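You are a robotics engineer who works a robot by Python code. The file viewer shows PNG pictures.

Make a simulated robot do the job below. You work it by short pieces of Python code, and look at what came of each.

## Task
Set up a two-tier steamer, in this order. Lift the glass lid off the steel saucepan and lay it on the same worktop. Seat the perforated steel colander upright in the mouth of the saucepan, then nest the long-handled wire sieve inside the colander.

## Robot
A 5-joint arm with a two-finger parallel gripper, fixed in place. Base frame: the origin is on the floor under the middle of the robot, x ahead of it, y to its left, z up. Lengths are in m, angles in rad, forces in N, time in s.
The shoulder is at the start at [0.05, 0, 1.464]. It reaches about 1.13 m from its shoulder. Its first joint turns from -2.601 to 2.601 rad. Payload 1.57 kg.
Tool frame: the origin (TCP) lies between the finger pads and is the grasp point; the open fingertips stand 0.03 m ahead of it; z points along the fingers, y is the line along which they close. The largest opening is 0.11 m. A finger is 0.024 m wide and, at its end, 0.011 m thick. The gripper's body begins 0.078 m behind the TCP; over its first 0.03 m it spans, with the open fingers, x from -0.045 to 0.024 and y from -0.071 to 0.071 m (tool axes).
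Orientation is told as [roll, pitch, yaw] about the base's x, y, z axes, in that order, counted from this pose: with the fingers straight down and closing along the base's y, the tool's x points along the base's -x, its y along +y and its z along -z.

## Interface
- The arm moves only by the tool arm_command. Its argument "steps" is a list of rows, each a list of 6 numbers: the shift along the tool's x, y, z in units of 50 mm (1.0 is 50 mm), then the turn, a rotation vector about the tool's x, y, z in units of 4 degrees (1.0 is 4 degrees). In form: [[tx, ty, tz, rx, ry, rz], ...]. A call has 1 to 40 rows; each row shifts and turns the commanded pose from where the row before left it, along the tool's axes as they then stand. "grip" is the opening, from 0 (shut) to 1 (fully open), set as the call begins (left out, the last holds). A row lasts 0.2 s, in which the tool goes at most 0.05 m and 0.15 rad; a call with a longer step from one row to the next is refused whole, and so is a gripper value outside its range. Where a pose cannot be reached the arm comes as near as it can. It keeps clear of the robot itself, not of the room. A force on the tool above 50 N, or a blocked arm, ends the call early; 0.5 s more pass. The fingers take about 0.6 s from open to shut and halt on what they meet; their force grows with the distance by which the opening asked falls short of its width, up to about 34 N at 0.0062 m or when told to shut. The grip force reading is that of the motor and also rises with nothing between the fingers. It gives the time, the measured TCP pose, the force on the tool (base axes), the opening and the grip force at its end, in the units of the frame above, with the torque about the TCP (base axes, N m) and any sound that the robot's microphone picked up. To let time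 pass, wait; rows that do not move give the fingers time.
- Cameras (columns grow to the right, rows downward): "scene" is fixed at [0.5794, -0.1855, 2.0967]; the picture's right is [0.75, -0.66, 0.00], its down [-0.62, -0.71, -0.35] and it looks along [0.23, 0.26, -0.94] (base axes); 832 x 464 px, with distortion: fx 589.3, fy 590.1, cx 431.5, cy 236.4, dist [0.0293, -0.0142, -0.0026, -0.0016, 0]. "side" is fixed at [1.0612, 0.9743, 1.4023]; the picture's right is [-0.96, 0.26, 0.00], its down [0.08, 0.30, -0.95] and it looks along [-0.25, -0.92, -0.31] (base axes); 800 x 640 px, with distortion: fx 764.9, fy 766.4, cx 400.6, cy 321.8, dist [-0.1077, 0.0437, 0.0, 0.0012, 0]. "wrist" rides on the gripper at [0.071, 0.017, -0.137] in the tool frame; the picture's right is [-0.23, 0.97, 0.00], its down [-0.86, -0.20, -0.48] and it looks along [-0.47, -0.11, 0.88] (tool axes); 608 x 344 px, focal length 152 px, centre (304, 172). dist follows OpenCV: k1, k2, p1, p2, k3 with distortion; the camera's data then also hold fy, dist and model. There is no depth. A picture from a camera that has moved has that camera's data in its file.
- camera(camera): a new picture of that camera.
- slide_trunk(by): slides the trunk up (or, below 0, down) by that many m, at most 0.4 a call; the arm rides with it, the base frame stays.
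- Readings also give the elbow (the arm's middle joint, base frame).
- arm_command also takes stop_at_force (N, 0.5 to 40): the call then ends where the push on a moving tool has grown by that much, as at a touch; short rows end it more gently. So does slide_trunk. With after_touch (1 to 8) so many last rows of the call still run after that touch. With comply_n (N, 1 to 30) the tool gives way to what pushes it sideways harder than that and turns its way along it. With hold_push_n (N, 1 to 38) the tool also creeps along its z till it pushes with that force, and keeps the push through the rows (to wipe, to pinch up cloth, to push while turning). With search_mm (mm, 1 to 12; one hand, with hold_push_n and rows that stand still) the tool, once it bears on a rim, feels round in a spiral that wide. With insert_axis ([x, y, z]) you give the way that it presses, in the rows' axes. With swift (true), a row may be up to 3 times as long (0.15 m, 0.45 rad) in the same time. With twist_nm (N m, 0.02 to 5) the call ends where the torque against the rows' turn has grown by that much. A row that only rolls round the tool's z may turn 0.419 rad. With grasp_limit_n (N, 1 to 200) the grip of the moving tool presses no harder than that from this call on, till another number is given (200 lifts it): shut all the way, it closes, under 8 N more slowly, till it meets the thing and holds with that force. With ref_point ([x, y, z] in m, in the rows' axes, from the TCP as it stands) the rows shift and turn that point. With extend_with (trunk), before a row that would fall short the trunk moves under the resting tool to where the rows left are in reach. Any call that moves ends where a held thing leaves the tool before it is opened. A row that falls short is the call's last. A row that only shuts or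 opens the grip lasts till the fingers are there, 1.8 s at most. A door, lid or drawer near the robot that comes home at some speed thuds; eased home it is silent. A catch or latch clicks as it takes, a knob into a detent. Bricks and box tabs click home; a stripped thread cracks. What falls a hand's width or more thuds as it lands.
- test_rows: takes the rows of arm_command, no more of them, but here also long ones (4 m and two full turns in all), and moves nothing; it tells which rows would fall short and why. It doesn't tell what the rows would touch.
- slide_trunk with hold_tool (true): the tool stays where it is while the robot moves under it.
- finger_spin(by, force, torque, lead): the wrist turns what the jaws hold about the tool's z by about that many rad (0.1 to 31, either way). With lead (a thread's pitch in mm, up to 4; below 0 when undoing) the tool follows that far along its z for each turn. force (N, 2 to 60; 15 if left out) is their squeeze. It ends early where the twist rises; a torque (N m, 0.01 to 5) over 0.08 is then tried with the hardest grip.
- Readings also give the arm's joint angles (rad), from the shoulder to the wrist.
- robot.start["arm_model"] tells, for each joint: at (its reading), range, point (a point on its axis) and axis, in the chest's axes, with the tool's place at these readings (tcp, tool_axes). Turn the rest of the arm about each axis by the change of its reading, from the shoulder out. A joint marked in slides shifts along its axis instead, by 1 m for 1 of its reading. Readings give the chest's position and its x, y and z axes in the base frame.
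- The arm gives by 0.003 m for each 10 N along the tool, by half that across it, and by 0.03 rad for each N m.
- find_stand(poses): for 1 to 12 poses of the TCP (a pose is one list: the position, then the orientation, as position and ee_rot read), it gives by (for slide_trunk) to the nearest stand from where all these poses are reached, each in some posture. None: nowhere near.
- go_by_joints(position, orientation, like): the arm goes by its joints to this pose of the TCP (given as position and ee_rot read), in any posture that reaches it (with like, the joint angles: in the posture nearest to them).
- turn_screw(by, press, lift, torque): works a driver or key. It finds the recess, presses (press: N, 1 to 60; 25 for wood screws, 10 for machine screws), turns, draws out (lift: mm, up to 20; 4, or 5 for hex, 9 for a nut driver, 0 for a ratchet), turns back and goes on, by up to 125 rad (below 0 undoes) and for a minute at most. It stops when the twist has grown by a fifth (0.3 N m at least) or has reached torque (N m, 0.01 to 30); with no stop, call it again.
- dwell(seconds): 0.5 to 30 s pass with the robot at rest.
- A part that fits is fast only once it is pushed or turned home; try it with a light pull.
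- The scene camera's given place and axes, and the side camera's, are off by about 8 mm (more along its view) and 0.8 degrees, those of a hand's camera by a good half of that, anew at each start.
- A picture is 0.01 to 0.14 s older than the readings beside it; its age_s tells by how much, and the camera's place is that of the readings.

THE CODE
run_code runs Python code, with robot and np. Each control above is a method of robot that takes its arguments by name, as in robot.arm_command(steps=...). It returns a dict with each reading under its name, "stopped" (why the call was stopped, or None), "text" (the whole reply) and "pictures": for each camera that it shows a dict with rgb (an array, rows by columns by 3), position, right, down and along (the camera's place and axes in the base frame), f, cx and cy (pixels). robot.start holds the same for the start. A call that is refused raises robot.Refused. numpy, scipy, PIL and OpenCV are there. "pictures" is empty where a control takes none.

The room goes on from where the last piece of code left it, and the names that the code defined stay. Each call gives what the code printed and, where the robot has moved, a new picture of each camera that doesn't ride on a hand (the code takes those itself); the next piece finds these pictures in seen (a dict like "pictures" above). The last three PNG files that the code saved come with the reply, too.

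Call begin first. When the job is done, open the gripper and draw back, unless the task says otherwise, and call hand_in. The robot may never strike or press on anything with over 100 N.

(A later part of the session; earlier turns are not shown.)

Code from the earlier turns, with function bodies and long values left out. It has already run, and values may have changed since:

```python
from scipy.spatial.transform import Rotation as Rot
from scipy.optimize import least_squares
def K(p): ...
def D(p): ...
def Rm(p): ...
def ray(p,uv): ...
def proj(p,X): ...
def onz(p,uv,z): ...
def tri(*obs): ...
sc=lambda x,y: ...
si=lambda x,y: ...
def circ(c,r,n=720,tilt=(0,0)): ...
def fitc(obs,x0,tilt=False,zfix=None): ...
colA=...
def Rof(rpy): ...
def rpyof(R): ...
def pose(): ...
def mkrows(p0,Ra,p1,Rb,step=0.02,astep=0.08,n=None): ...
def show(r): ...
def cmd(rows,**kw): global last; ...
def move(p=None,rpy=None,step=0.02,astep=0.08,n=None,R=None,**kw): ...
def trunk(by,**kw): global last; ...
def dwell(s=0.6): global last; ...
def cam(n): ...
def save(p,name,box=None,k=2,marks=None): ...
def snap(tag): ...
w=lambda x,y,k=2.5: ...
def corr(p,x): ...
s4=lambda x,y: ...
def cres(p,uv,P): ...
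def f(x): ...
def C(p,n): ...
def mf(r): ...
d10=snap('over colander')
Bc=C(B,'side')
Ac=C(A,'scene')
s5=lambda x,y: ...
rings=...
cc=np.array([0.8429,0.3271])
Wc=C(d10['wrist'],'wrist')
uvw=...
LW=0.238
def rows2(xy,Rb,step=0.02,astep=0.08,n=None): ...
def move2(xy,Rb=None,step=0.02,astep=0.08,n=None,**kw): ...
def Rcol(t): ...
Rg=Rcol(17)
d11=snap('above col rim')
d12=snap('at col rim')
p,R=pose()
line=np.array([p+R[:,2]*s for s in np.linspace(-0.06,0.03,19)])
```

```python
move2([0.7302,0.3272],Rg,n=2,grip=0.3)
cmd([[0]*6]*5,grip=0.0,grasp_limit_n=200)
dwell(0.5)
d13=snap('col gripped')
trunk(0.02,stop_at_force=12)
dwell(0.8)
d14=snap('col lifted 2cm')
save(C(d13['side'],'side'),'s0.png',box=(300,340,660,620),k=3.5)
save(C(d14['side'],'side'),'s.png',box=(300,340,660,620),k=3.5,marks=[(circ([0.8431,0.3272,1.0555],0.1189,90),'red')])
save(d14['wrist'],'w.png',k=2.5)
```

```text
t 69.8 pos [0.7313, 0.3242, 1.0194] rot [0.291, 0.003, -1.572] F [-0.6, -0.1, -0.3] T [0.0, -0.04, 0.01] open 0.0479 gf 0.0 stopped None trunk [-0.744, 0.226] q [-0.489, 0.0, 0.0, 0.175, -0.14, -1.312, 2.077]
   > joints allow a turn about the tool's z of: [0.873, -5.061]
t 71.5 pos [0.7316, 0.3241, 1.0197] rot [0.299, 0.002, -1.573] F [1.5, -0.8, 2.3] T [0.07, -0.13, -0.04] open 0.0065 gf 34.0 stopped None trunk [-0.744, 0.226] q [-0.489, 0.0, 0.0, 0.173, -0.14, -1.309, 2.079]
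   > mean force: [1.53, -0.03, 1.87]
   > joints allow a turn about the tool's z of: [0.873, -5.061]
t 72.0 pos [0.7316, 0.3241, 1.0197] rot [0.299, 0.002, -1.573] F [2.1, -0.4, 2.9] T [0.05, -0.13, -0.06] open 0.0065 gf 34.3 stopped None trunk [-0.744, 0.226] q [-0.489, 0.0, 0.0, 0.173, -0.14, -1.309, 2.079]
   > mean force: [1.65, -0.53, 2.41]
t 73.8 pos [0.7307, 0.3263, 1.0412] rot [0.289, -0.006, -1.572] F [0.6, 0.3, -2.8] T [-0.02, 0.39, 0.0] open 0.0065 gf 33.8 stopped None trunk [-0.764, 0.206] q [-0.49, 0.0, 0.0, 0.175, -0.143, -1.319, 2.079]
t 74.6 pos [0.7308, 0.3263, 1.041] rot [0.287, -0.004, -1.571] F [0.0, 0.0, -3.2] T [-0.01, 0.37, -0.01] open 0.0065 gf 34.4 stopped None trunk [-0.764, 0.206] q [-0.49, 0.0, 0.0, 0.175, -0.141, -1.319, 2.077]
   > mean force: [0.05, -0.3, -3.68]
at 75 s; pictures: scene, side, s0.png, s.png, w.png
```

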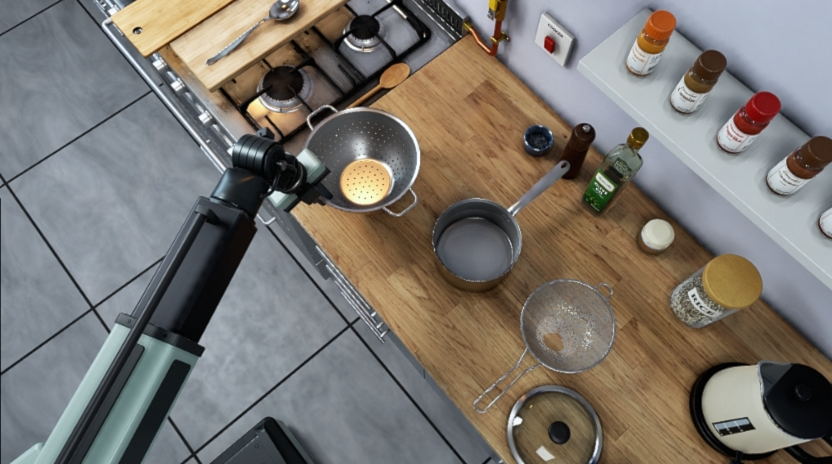

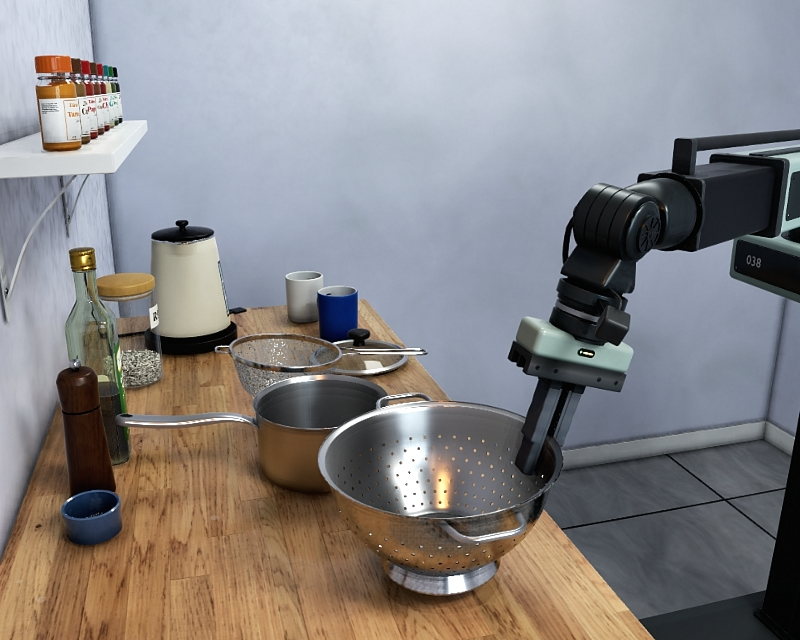

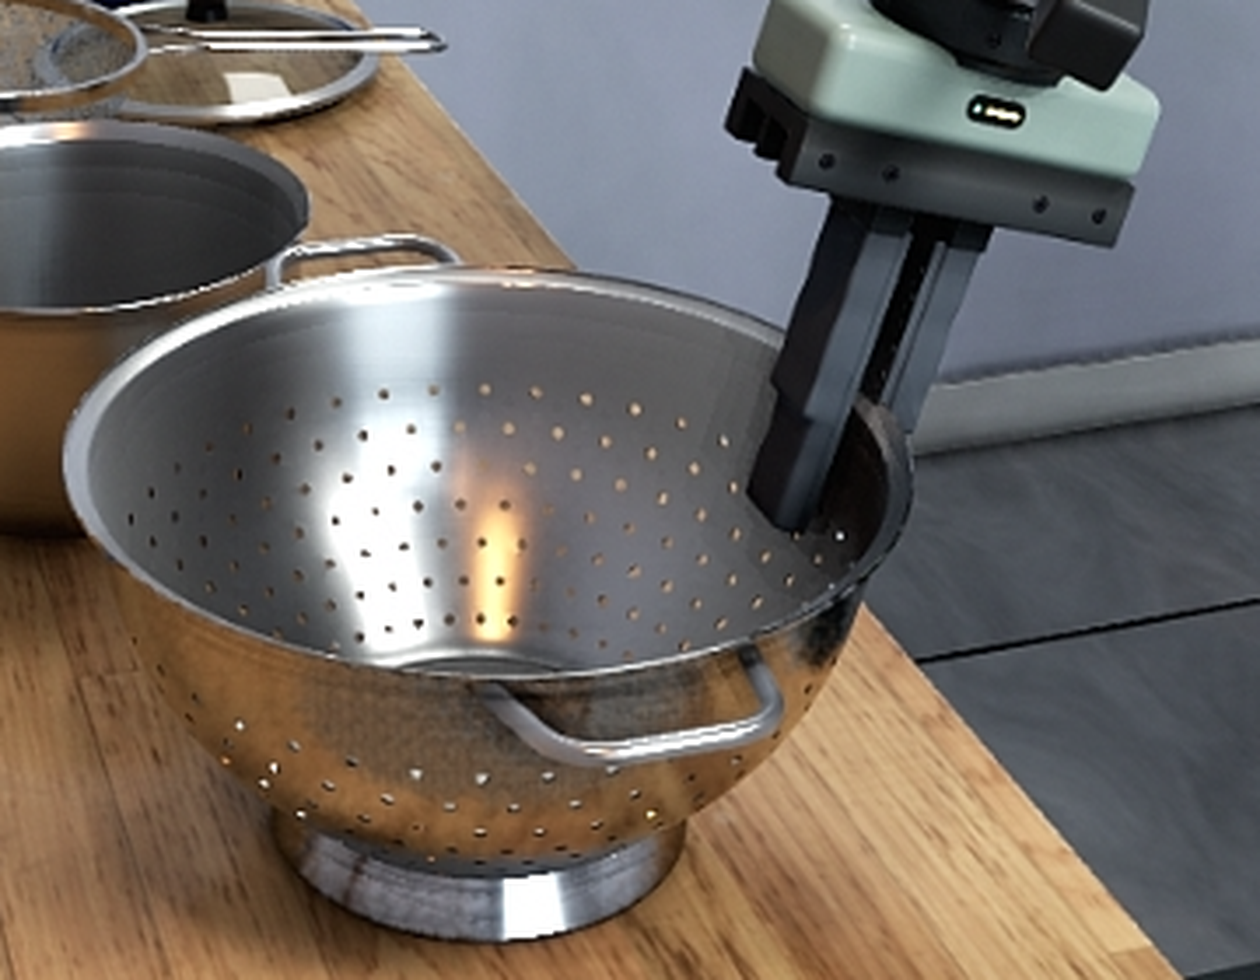

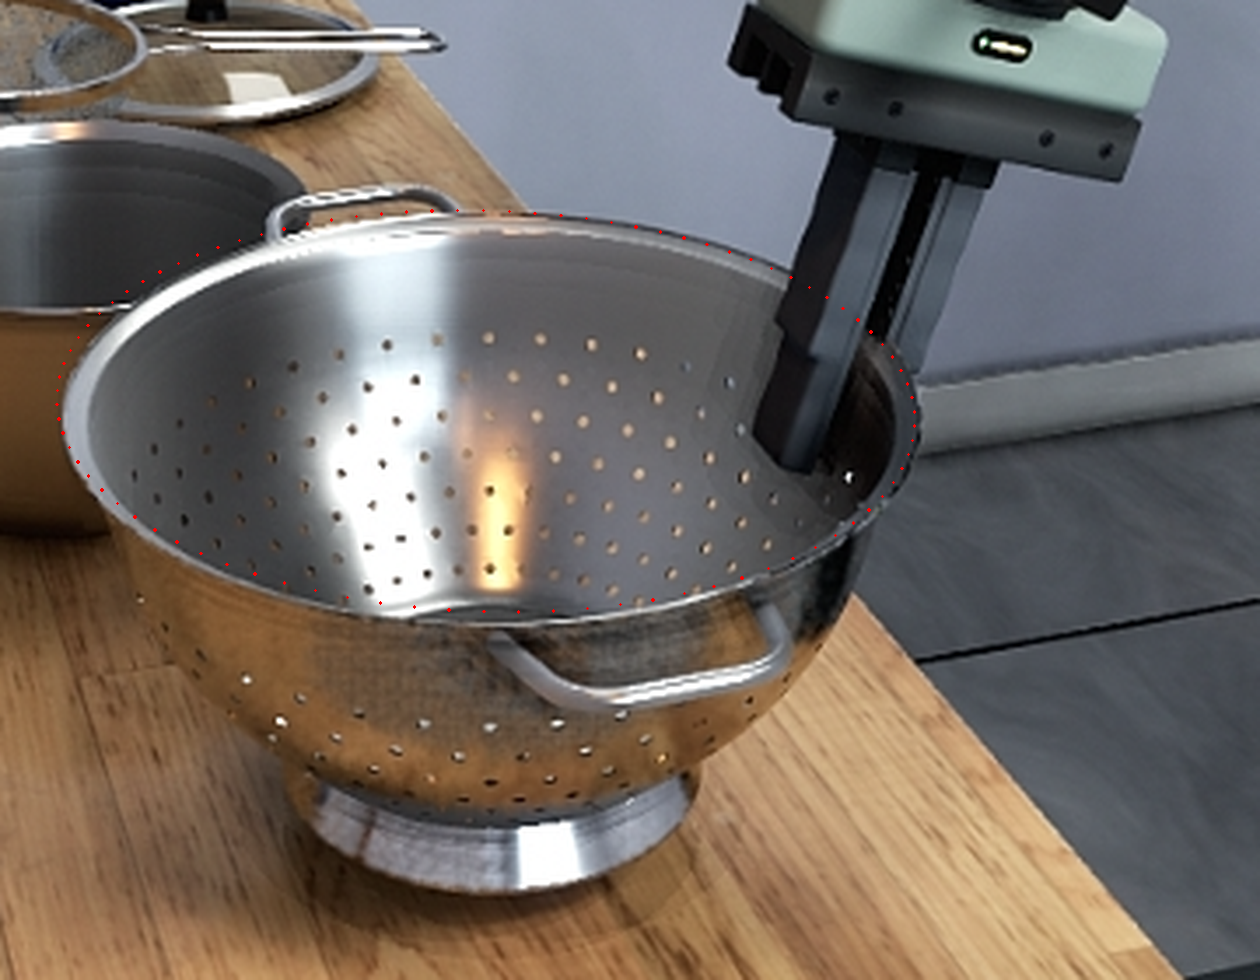

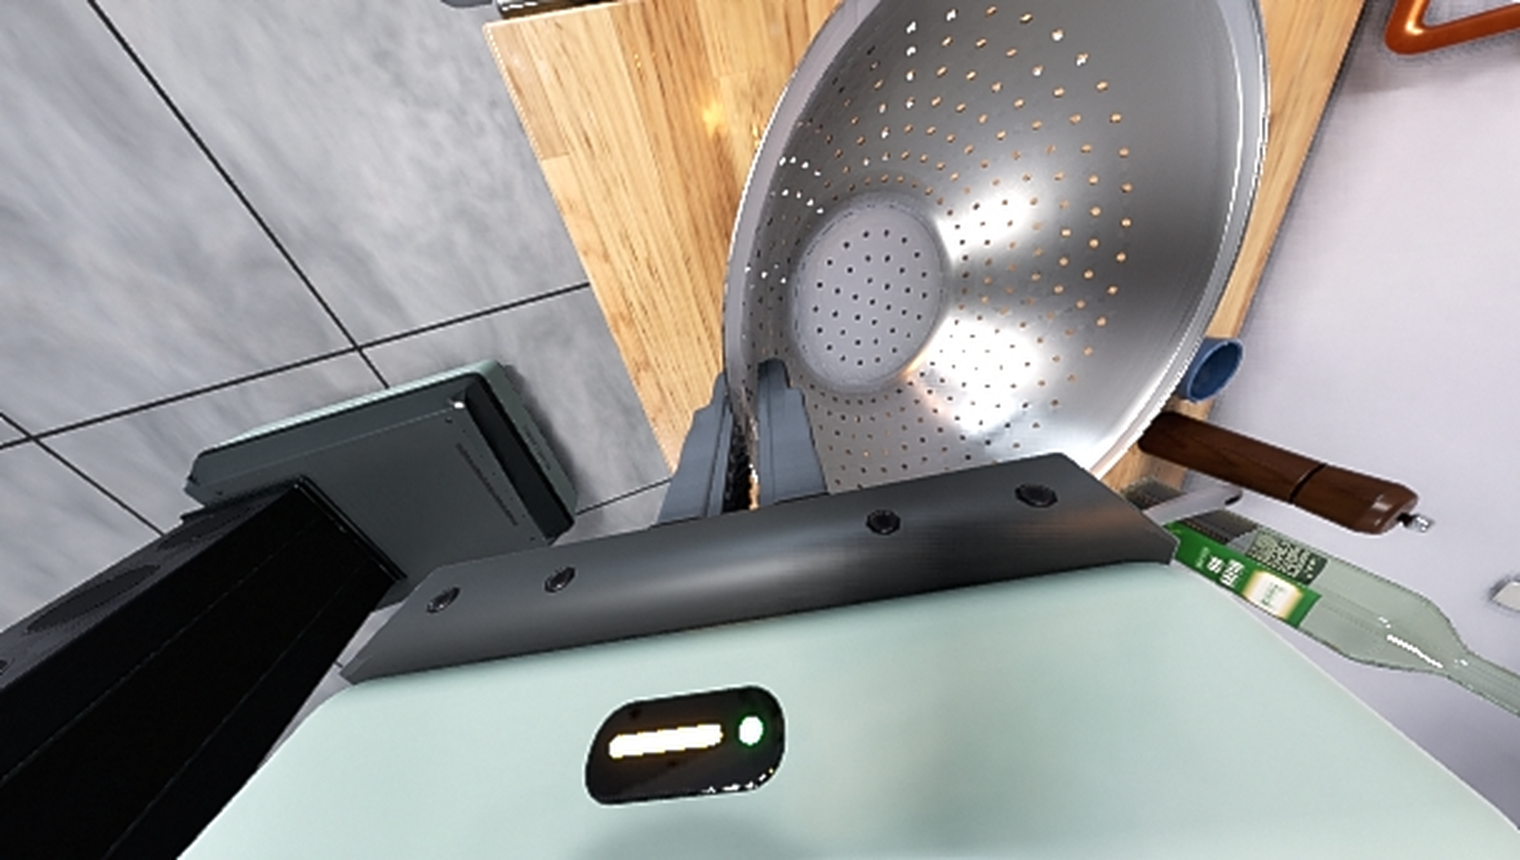

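```python
trunk(0.11)
Rg2=Rcol(18.3)
move2([0.9140-0.1112,0.0602],Rg2,step=0.012)
dwell(0.8)
d15=snap('col above pan')
p,R=pose(); print(Rot.from_matrix(Rg2.T@R).as_rotvec())
cen=p+np.array([0.111,0,0.0145])
save(C(d15['side'],'side'),'s.png',box=(190,260,470,510),k=5,marks=[(circ(cen,0.1189,60),'red')])
save(C(d15['scene'],'scene'),'a.png',box=(390,130,590,320),k=6,marks=[(circ(cen,0.1189,60),'red')])
save(C(d15['wrist'],'wrist'),'w.png',k=2.5,marks=[(circ(cen,0.1189,60),'red')])
```

```text
t 76.4 pos [0.7329, 0.3259, 1.15] rot [0.293, 0.002, -1.571] F [-0.7, 0.1, -4.0] T [0.0, 0.38, 0.0] open 0.0065 gf 33.9 stopped None trunk [-0.874, 0.096] q [-0.489, 0.0, 0.0, 0.173, -0.138, -1.311, 2.077]
t 81.5 pos [0.7994, 0.059, 1.1518] rot [0.318, 0.001, -1.576] F [0.0, 0.3, -2.2] T [-0.05, 0.36, -0.02] open 0.0065 gf 34.2 stopped None trunk [-0.874, 0.096] q [-0.087, 0.0, 0.0, 0.157, -0.031, -1.255, 1.669]
   > joints allow a turn about the tool's z of: [1.222, -4.538]
t 82.3 pos [0.7995, 0.0593, 1.1516] rot [0.318, -0.001, -1.576] F [0.3, 0.1, -4.1] T [-0.01, 0.35, -0.02] open 0.0065 gf 34.6 stopped None trunk [-0.874, 0.096] q [-0.089, 0.0, 0.0, 0.157, -0.031, -1.255, 1.669]
   > mean force: [-0.16, -0.08, -3.81]
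[ 0.0014 -0.0026  0.0046]
at 82 s; pictures: scene, side, s.png, a.png, w.png
```

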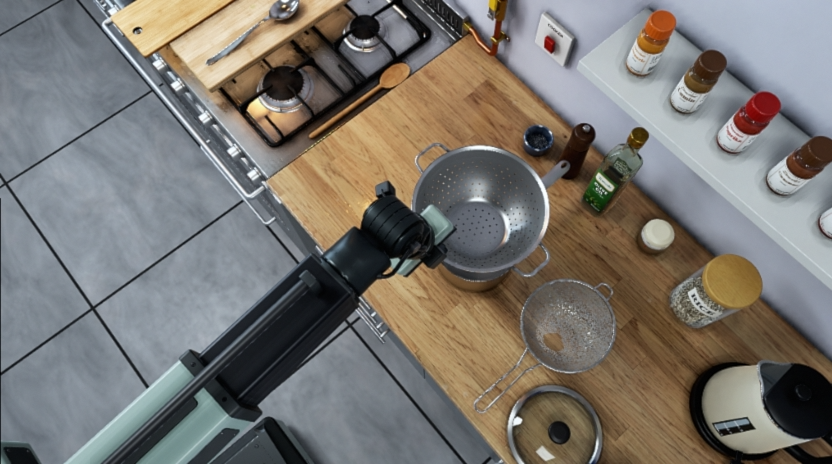

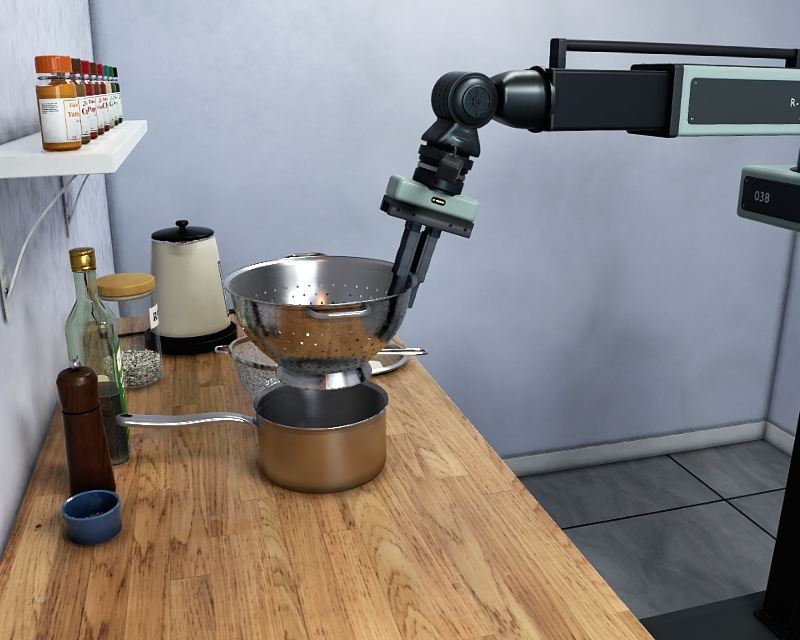

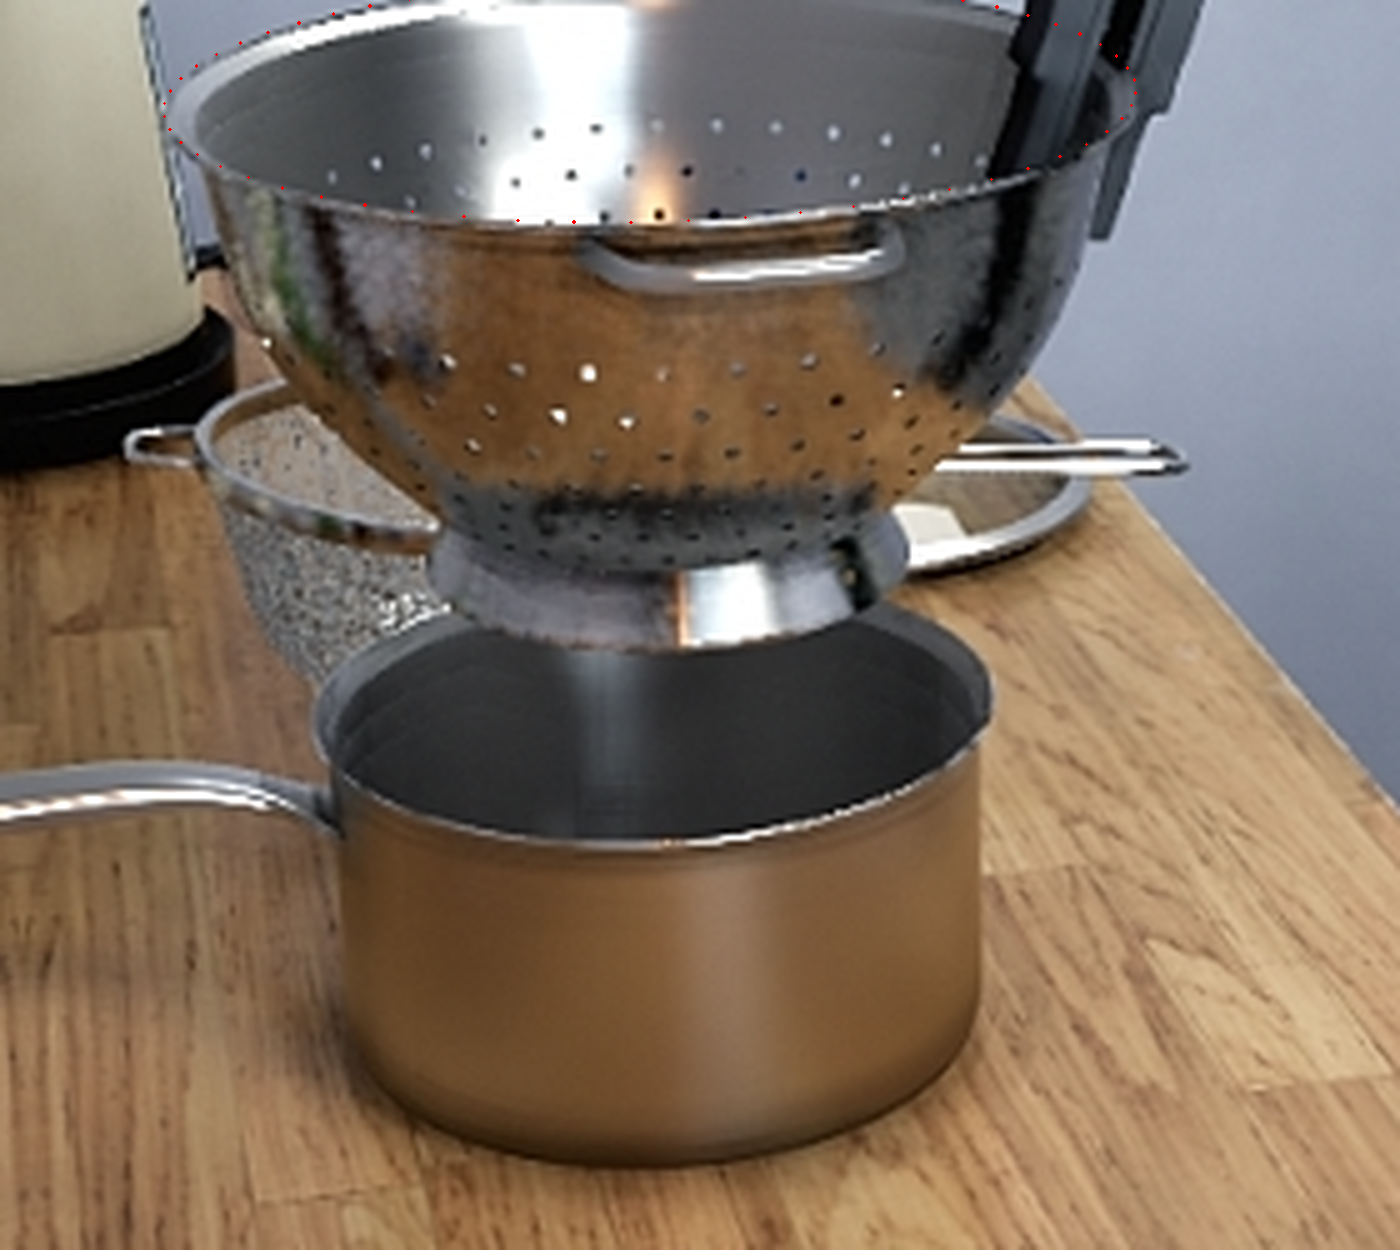

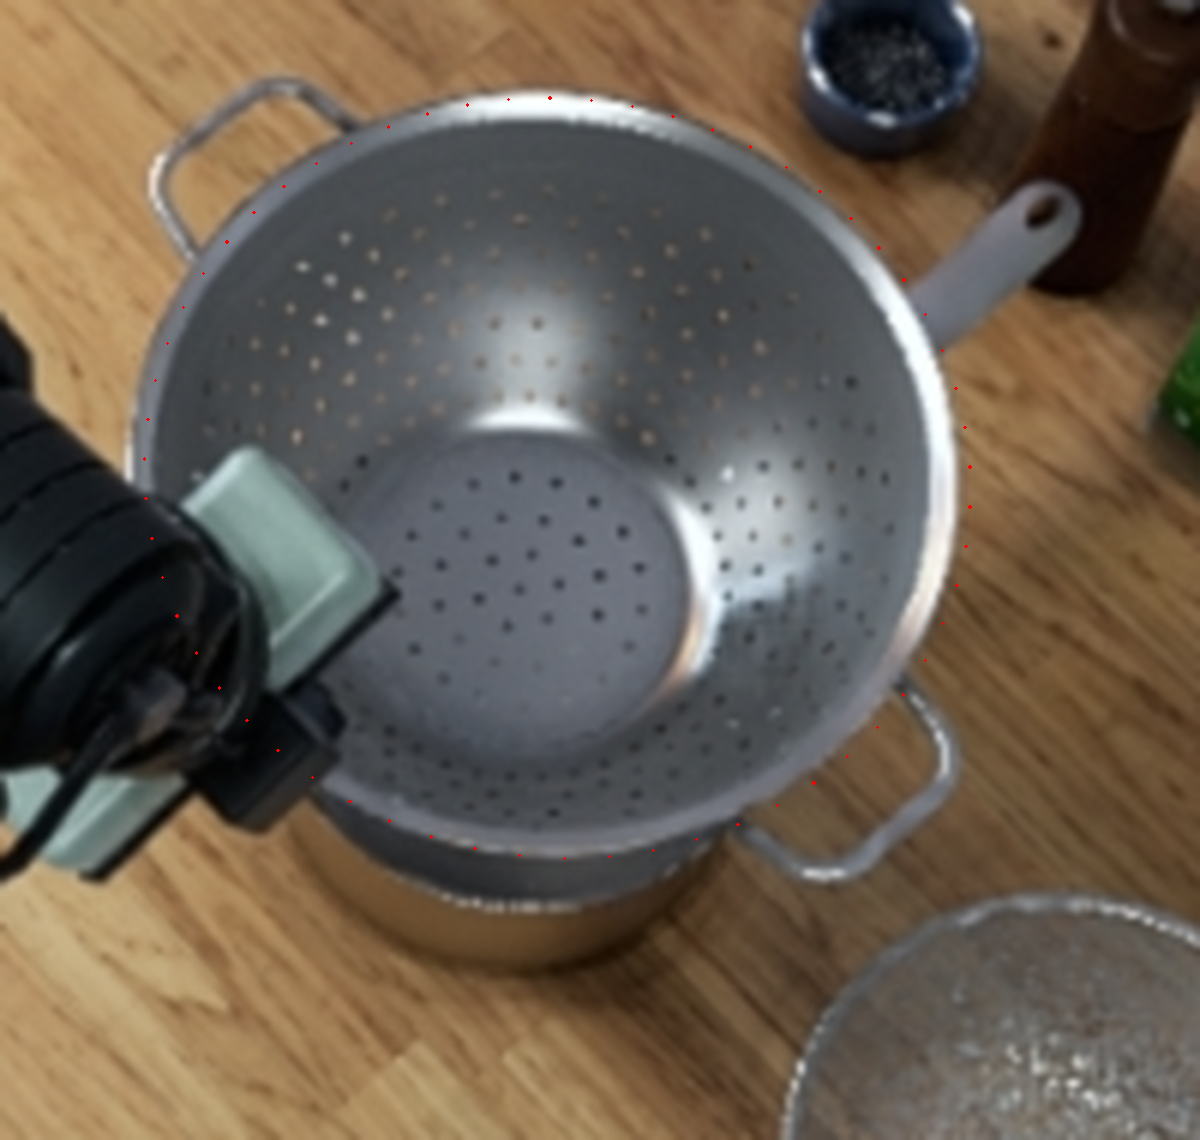

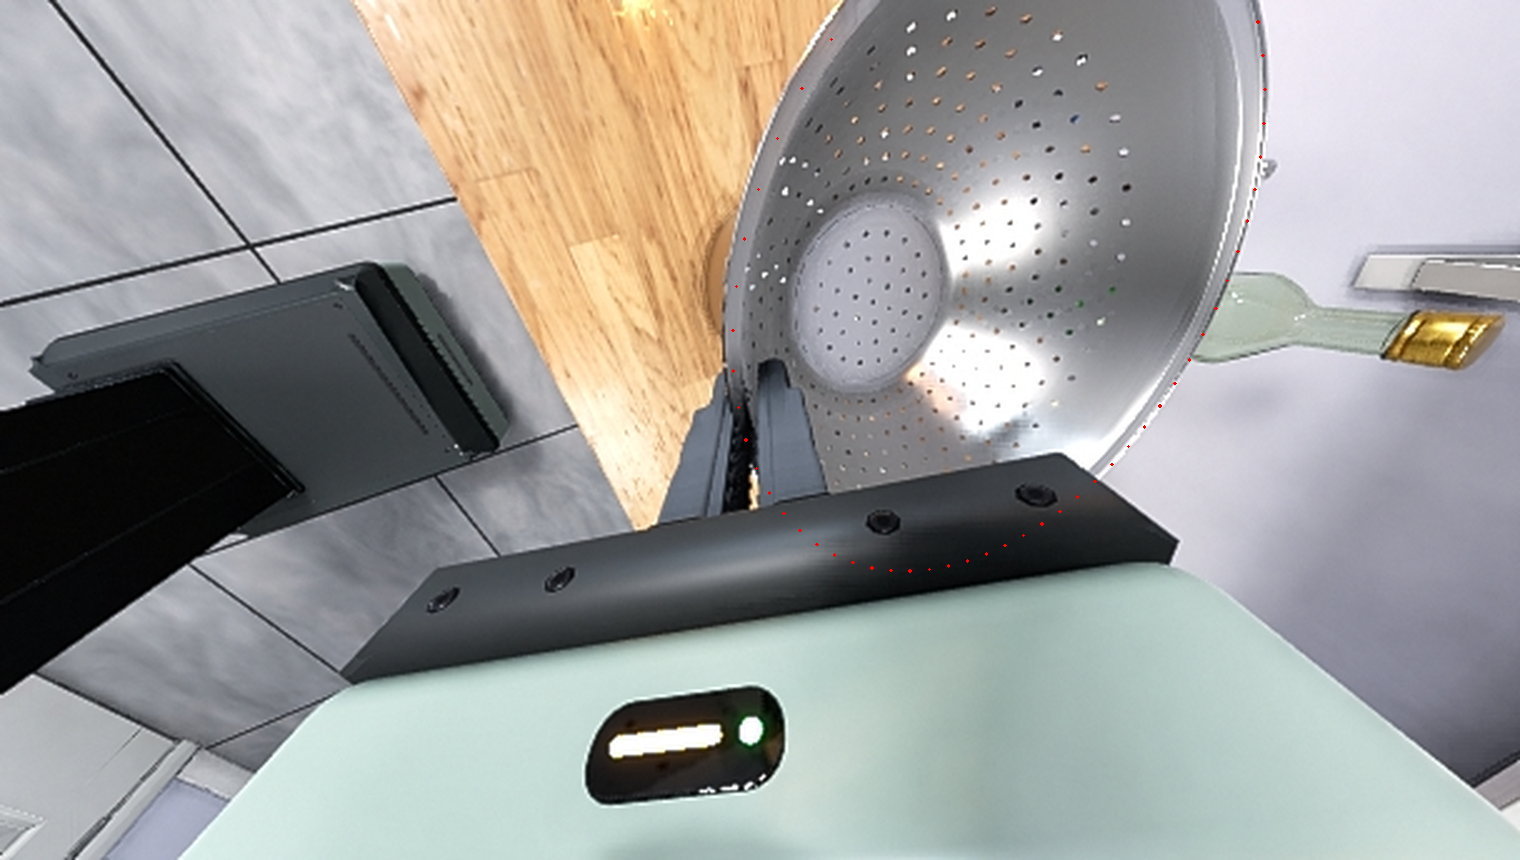

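```python
def cv(box,k,pts): return np.array([(box[0]+(x+.5)/k-.5,box[1]+(y+.5)/k-.5) for x,y in pts])
a_=cv((390,130),6,[(127,460),(145,340),(225,215),(380,122),(540,90),(720,132),(870,245),(957,450),(930,620),(820,765),(680,838),(540,856),(380,822)])
b_=cv((190,260),5,[(163,112),(200,62),(330,12),(1136,100),(1100,152),(950,198),(760,224),(560,228),(380,212),(230,172),(990,8)])
print('col',fitc([(Ac,a_),(Bc,b_)],[*cen,0.119],tilt=True))
fb=cv((190,260),5,[(428,578),(470,622),(560,645),(680,652),(800,634),(880,598),(910,550)])
pb=cv((190,260),5,[(312,720),(340,665),(420,620),(920,612),(980,660),(997,705),(960,765),(850,822),(660,851),(480,832),(360,785)])
save(C(d10['scene'],'scene'),'a.png',box=(420,180,540,300),k=8,marks=[(circ([0.914,0.0602,1.005],0.0885,60),'red')])
print('pan',fitc([(Bc,pb)],[.914,.06,1.005,.0885],zfix=1.005))
for z in (1.034,1.037,1.04): print('foot',z,fitc([(Bc,fb)],[.914,.06,z,.065],zfix=z))
```

```text
col (array([ 0.9094,  0.0631,  1.1663,  0.1196, -0.0047, -0.0056]), np.float64(0.6727499067542351))
pan (array([0.915 , 0.0657, 1.005 , 0.0879]), np.float64(0.48340306717731185))
foot 1.034 (array([0.907 , 0.0413, 1.034 , 0.0631]), np.float64(0.2142494384759108))
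foot 1.037 (array([0.9082, 0.0489, 1.038 , 0.0626]), np.float64(0.21424943847588618))
foot 1.04 (array([0.9094, 0.0564, 1.0402, 0.0621]), np.float64(0.21424943847645192))
at 82 s; pictures: a.png
```

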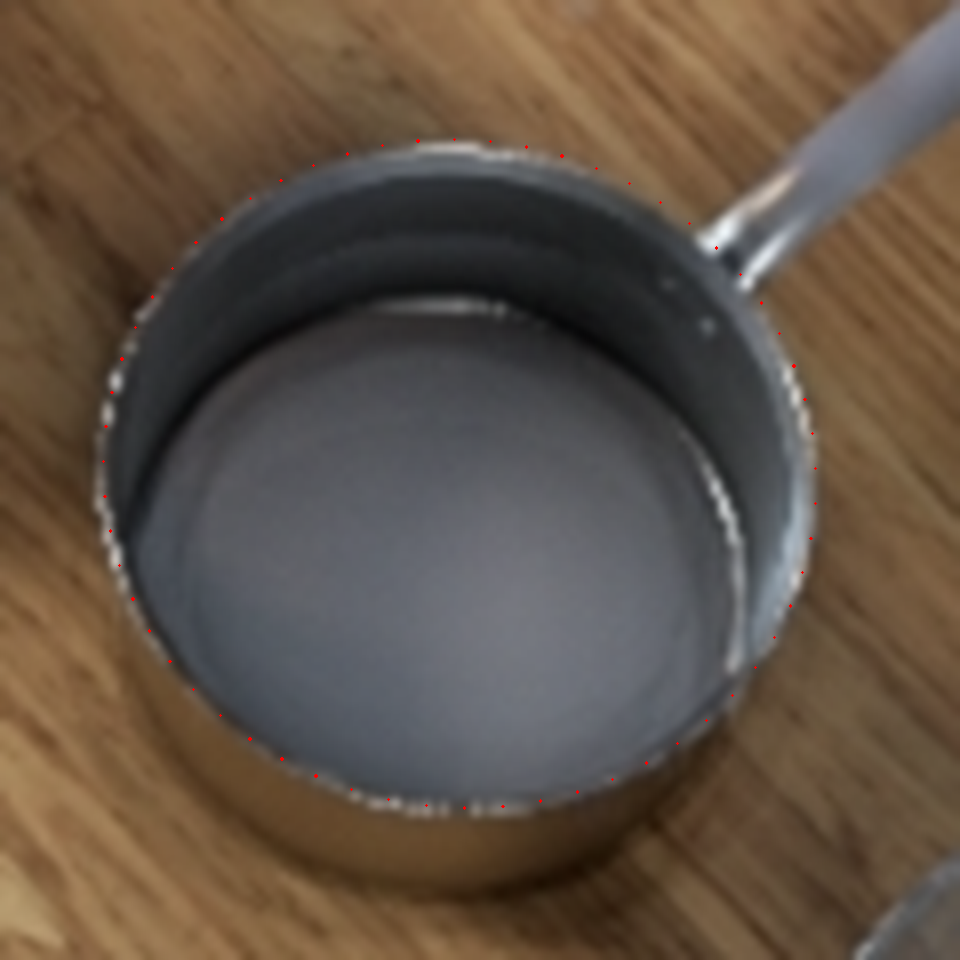

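```python
p,R=pose()
move2([p[0]+0.004,p[1]-0.001],Rg2,n=2)
trunk(-0.03)
r=trunk(-0.07,stop_at_force=2.5)
dwell(0.6)
d16=snap('col touch')
save(C(d16['side'],'side'),'s.png',box=(190,270,470,510),k=5)
save(C(d16['scene'],'scene'),'a.png',box=(390,130,590,320),k=5)
```

```text
t 82.9 pos [0.8032, 0.0588, 1.1527] rot [0.317, 0.0, -1.565] F [0.9, 1.0, -3.8] T [-0.02, 0.38, -0.01] open 0.0065 gf 34.0 stopped None trunk [-0.874, 0.096] q [-0.086, 0.0, 0.0, 0.161, -0.028, -1.253, 1.656]
   > joints allow a turn about the tool's z of: [1.222, -4.538]
t 83.7 pos [0.8039, 0.0594, 1.1213] rot [0.316, 0.0, -1.567] F [1.0, 0.5, -4.2] T [0.0, 0.35, 0.0] open 0.0065 gf 34.1 stopped None trunk [-0.844, 0.126] q [-0.086, 0.0, 0.0, 0.162, -0.028, -1.255, 1.658]
t 87.6 pos [0.8046, 0.0581, 1.0686] rot [0.316, 0.0, -1.567] F [1.5, 0.3, -3.2] T [-0.02, 0.39, -0.01] open 0.0065 gf 33.8 stopped the force on the tool changed by as much as was asked; the commanded pose is now the measured one trunk [-0.791, 0.179] q [-0.086, 0.0, 0.0, 0.162, -0.028, -1.255, 1.656]
   > stopped: the force on the tool changed by as much as was asked; the commanded pose is now the measured one
t 88.2 pos [0.8047, 0.0581, 1.0686] rot [0.317, 0.0, -1.567] F [-0.4, -0.5, -3.9] T [0.01, 0.35, 0.02] open 0.0065 gf 34.1 stopped None trunk [-0.791, 0.179] q [-0.086, 0.0, 0.0, 0.162, -0.028, -1.255, 1.656]
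   > mean force: [-0.26, -0.21, -3.54]
at 88 s; pictures: scene, side, s.png, a.png
```

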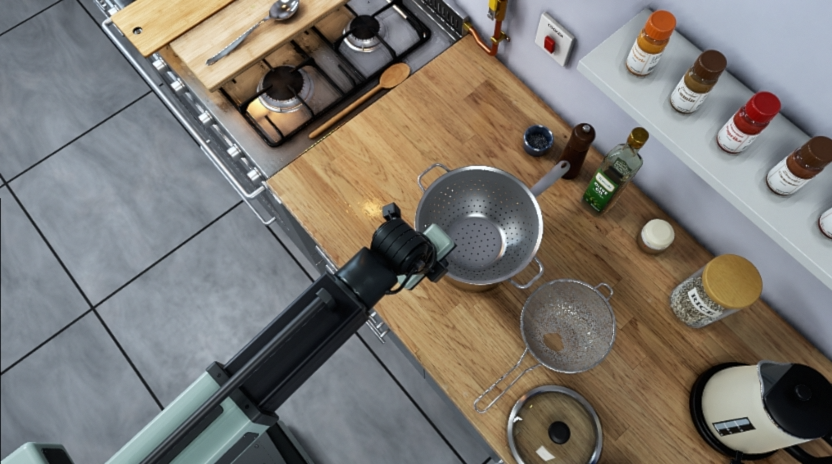

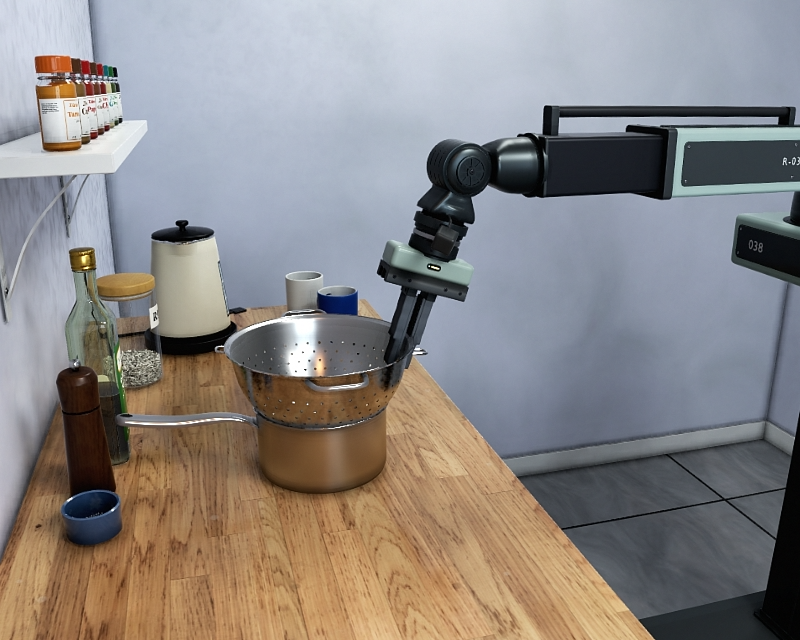

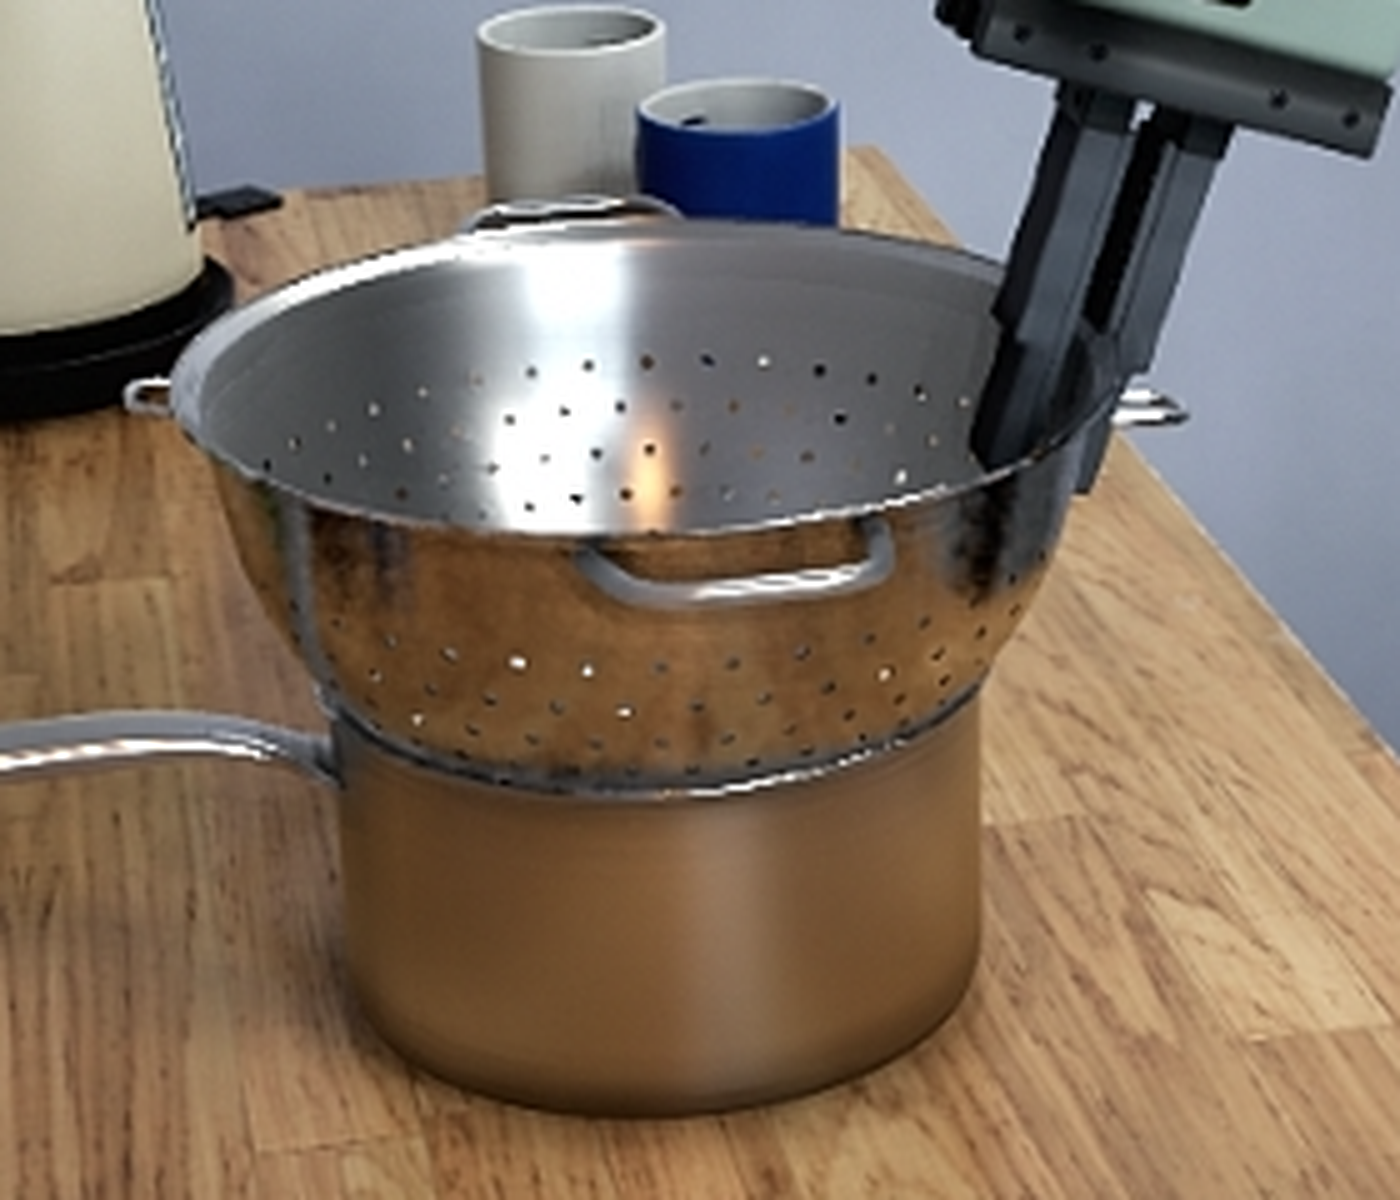

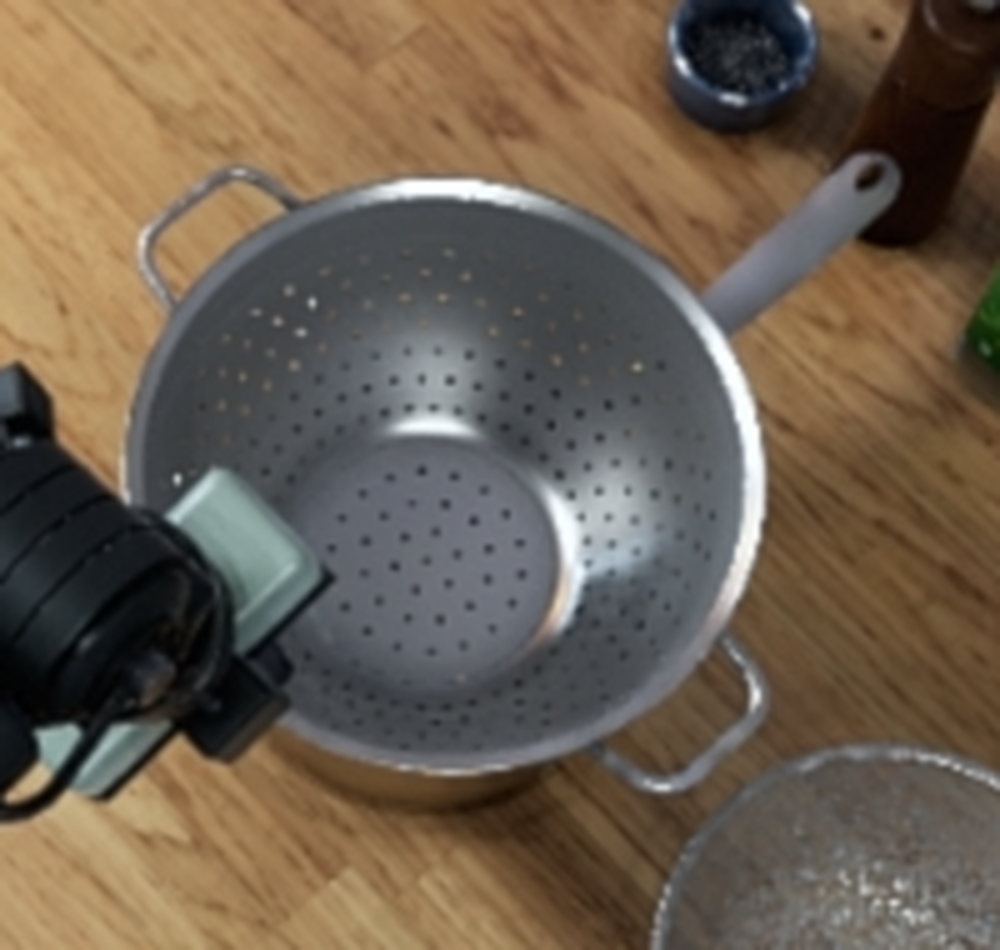

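```python
for i in range(6):
    trunk(-0.001); F=mf(dwell(0.6))
    if F[2]>-0.8: break
```

```text
t 88.8 pos [0.8039, 0.0576, 1.0687] rot [0.322, -0.002, -1.57] F [-0.2, -1.0, -3.1] T [-0.04, 0.29, -0.08] open 0.0065 gf 34.1 stopped None trunk [-0.79, 0.18] q [-0.086, 0.0, 0.0, 0.161, -0.028, -1.251, 1.66]
t 89.5 pos [0.8039, 0.0577, 1.0688] rot [0.32, -0.002, -1.572] F [0.4, -0.8, -2.3] T [-0.02, 0.29, -0.09] open 0.0065 gf 34.0 stopped None trunk [-0.79, 0.18] q [-0.086, 0.0, 0.0, 0.161, -0.03, -1.251, 1.66]
   > mean force: [0.81, -0.83, -2.97]
t 89.9 pos [0.8039, 0.0577, 1.0688] rot [0.32, -0.002, -1.572] F [1.5, -1.2, -2.4] T [-0.03, 0.26, -0.09] open 0.0065 gf 34.0 stopped None trunk [-0.789, 0.181] q [-0.086, 0.0, 0.0, 0.161, -0.03, -1.251, 1.66]
t 90.5 pos [0.8039, 0.0577, 1.0688] rot [0.32, -0.002, -1.572] F [0.2, -2.0, -2.8] T [0.03, 0.29, -0.11] open 0.0064 gf 34.3 stopped None trunk [-0.789, 0.181] q [-0.086, 0.0, 0.0, 0.161, -0.03, -1.251, 1.66]
   > mean force: [0.65, -1.17, -3.04]
t 91.1 pos [0.8038, 0.0578, 1.0677] rot [0.325, 0.002, -1.572] F [1.6, -1.8, -0.7] T [0.09, 0.15, -0.14] open 0.0064 gf 34.4 stopped None trunk [-0.788, 0.182] q [-0.086, 0.0, 0.0, 0.161, -0.026, -1.248, 1.662]
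t 91.7 pos [0.804, 0.0576, 1.0675] rot [0.324, 0.002, -1.57] F [0.7, -1.9, -0.4] T [0.06, 0.13, -0.12] open 0.0064 gf 34.2 stopped None trunk [-0.788, 0.182] q [-0.086, 0.0, 0.0, 0.161, -0.026, -1.25, 1.66]
   > mean force: [0.99, -1.2, -0.65]
at 92 s; pictures: scene, side
```

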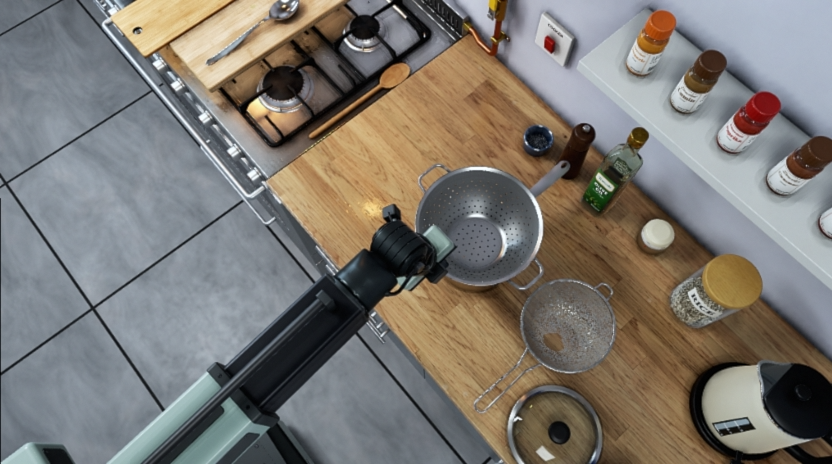

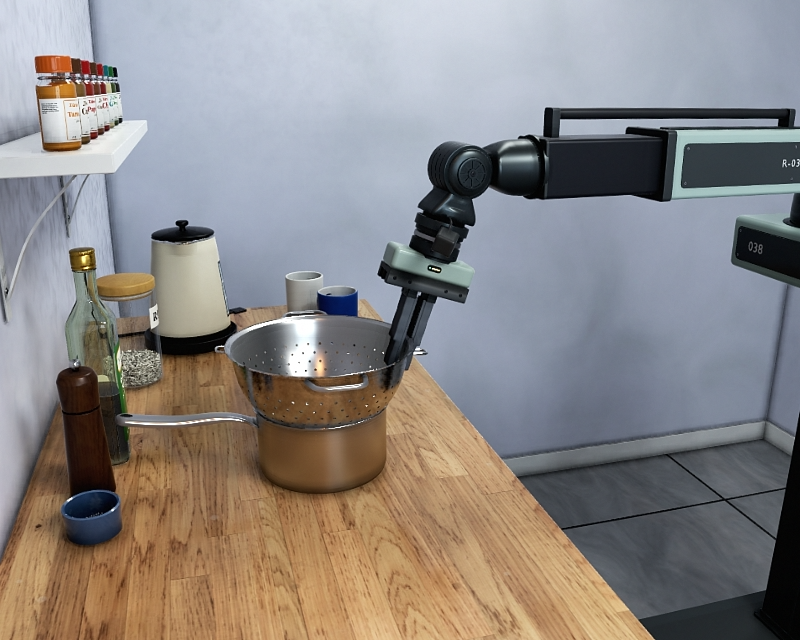

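```python
cmd([[0]*6]*3,grip=0.14)
cmd([[0]*6]*4,grip=0.55)
r=trunk(0.06,stop_at_force=2.5)
if not r['stopped']: trunk(0.07)
dwell(0.5)
d17=snap('col released')
save(C(d17['side'],'side'),'s.png',box=(190,270,470,510),k=5)
save(C(d17['scene'],'scene'),'a.png',box=(390,130,590,320),k=5)
save(d17['wrist'],'w.png',k=2.5)
```

```text
t 92.9 pos [0.804, 0.0577, 1.066] rot [0.32, 0.001, -1.565] F [0.0, 0.1, -0.6] T [0.0, 0.01, 0.01] open 0.0159 gf 0.1 stopped None trunk [-0.788, 0.182] q [-0.086, 0.0, 0.0, 0.161, -0.026, -1.253, 1.655]
   > mean force: [0.48, -0.44, 0.51]
   > joints allow a turn about the tool's z of: [1.222, -4.538]
t 94.5 pos [0.804, 0.0577, 1.066] rot [0.32, 0.001, -1.565] F [0.0, 1.0, 0.2] T [0.0, 0.0, 0.03] open 0.061 gf 0.0 stopped None trunk [-0.788, 0.182] q [-0.086, 0.0, 0.0, 0.161, -0.026, -1.253, 1.656]
   > mean force: [0.1, 0.02, 0.26]
   > joints allow a turn about the tool's z of: [1.222, -4.538]
t 98.8 pos [0.803, 0.0582, 1.1256] rot [0.32, 0.001, -1.565] F [0.5, 0.1, -1.1] T [0.03, -0.02, 0.01] open 0.061 gf 0.0 stopped None trunk [-0.848, 0.122] q [-0.086, 0.0, 0.0, 0.161, -0.026, -1.251, 1.655]
t 100.2 pos [0.8037, 0.0585, 1.196] rot [0.32, 0.001, -1.565] F [0.1, 0.2, 0.2] T [-0.02, 0.0, -0.04] open 0.061 gf 0.0 stopped None trunk [-0.918, 0.052] q [-0.086, 0.0, 0.0, 0.162, -0.026, -1.253, 1.655]
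t 100.7 pos [0.8036, 0.0584, 1.196] rot [0.32, 0.001, -1.565] F [-0.7, 0.2, 0.0] T [0.01, -0.01, 0.03] open 0.061 gf 0.1 stopped None trunk [-0.918, 0.052] q [-0.086, 0.0, 0.0, 0.161, -0.026, -1.253, 1.655]
   > mean force: [0.04, 0.09, -0.12]
at 101 s; pictures: scene, side, s.png, a.png, w.png
```

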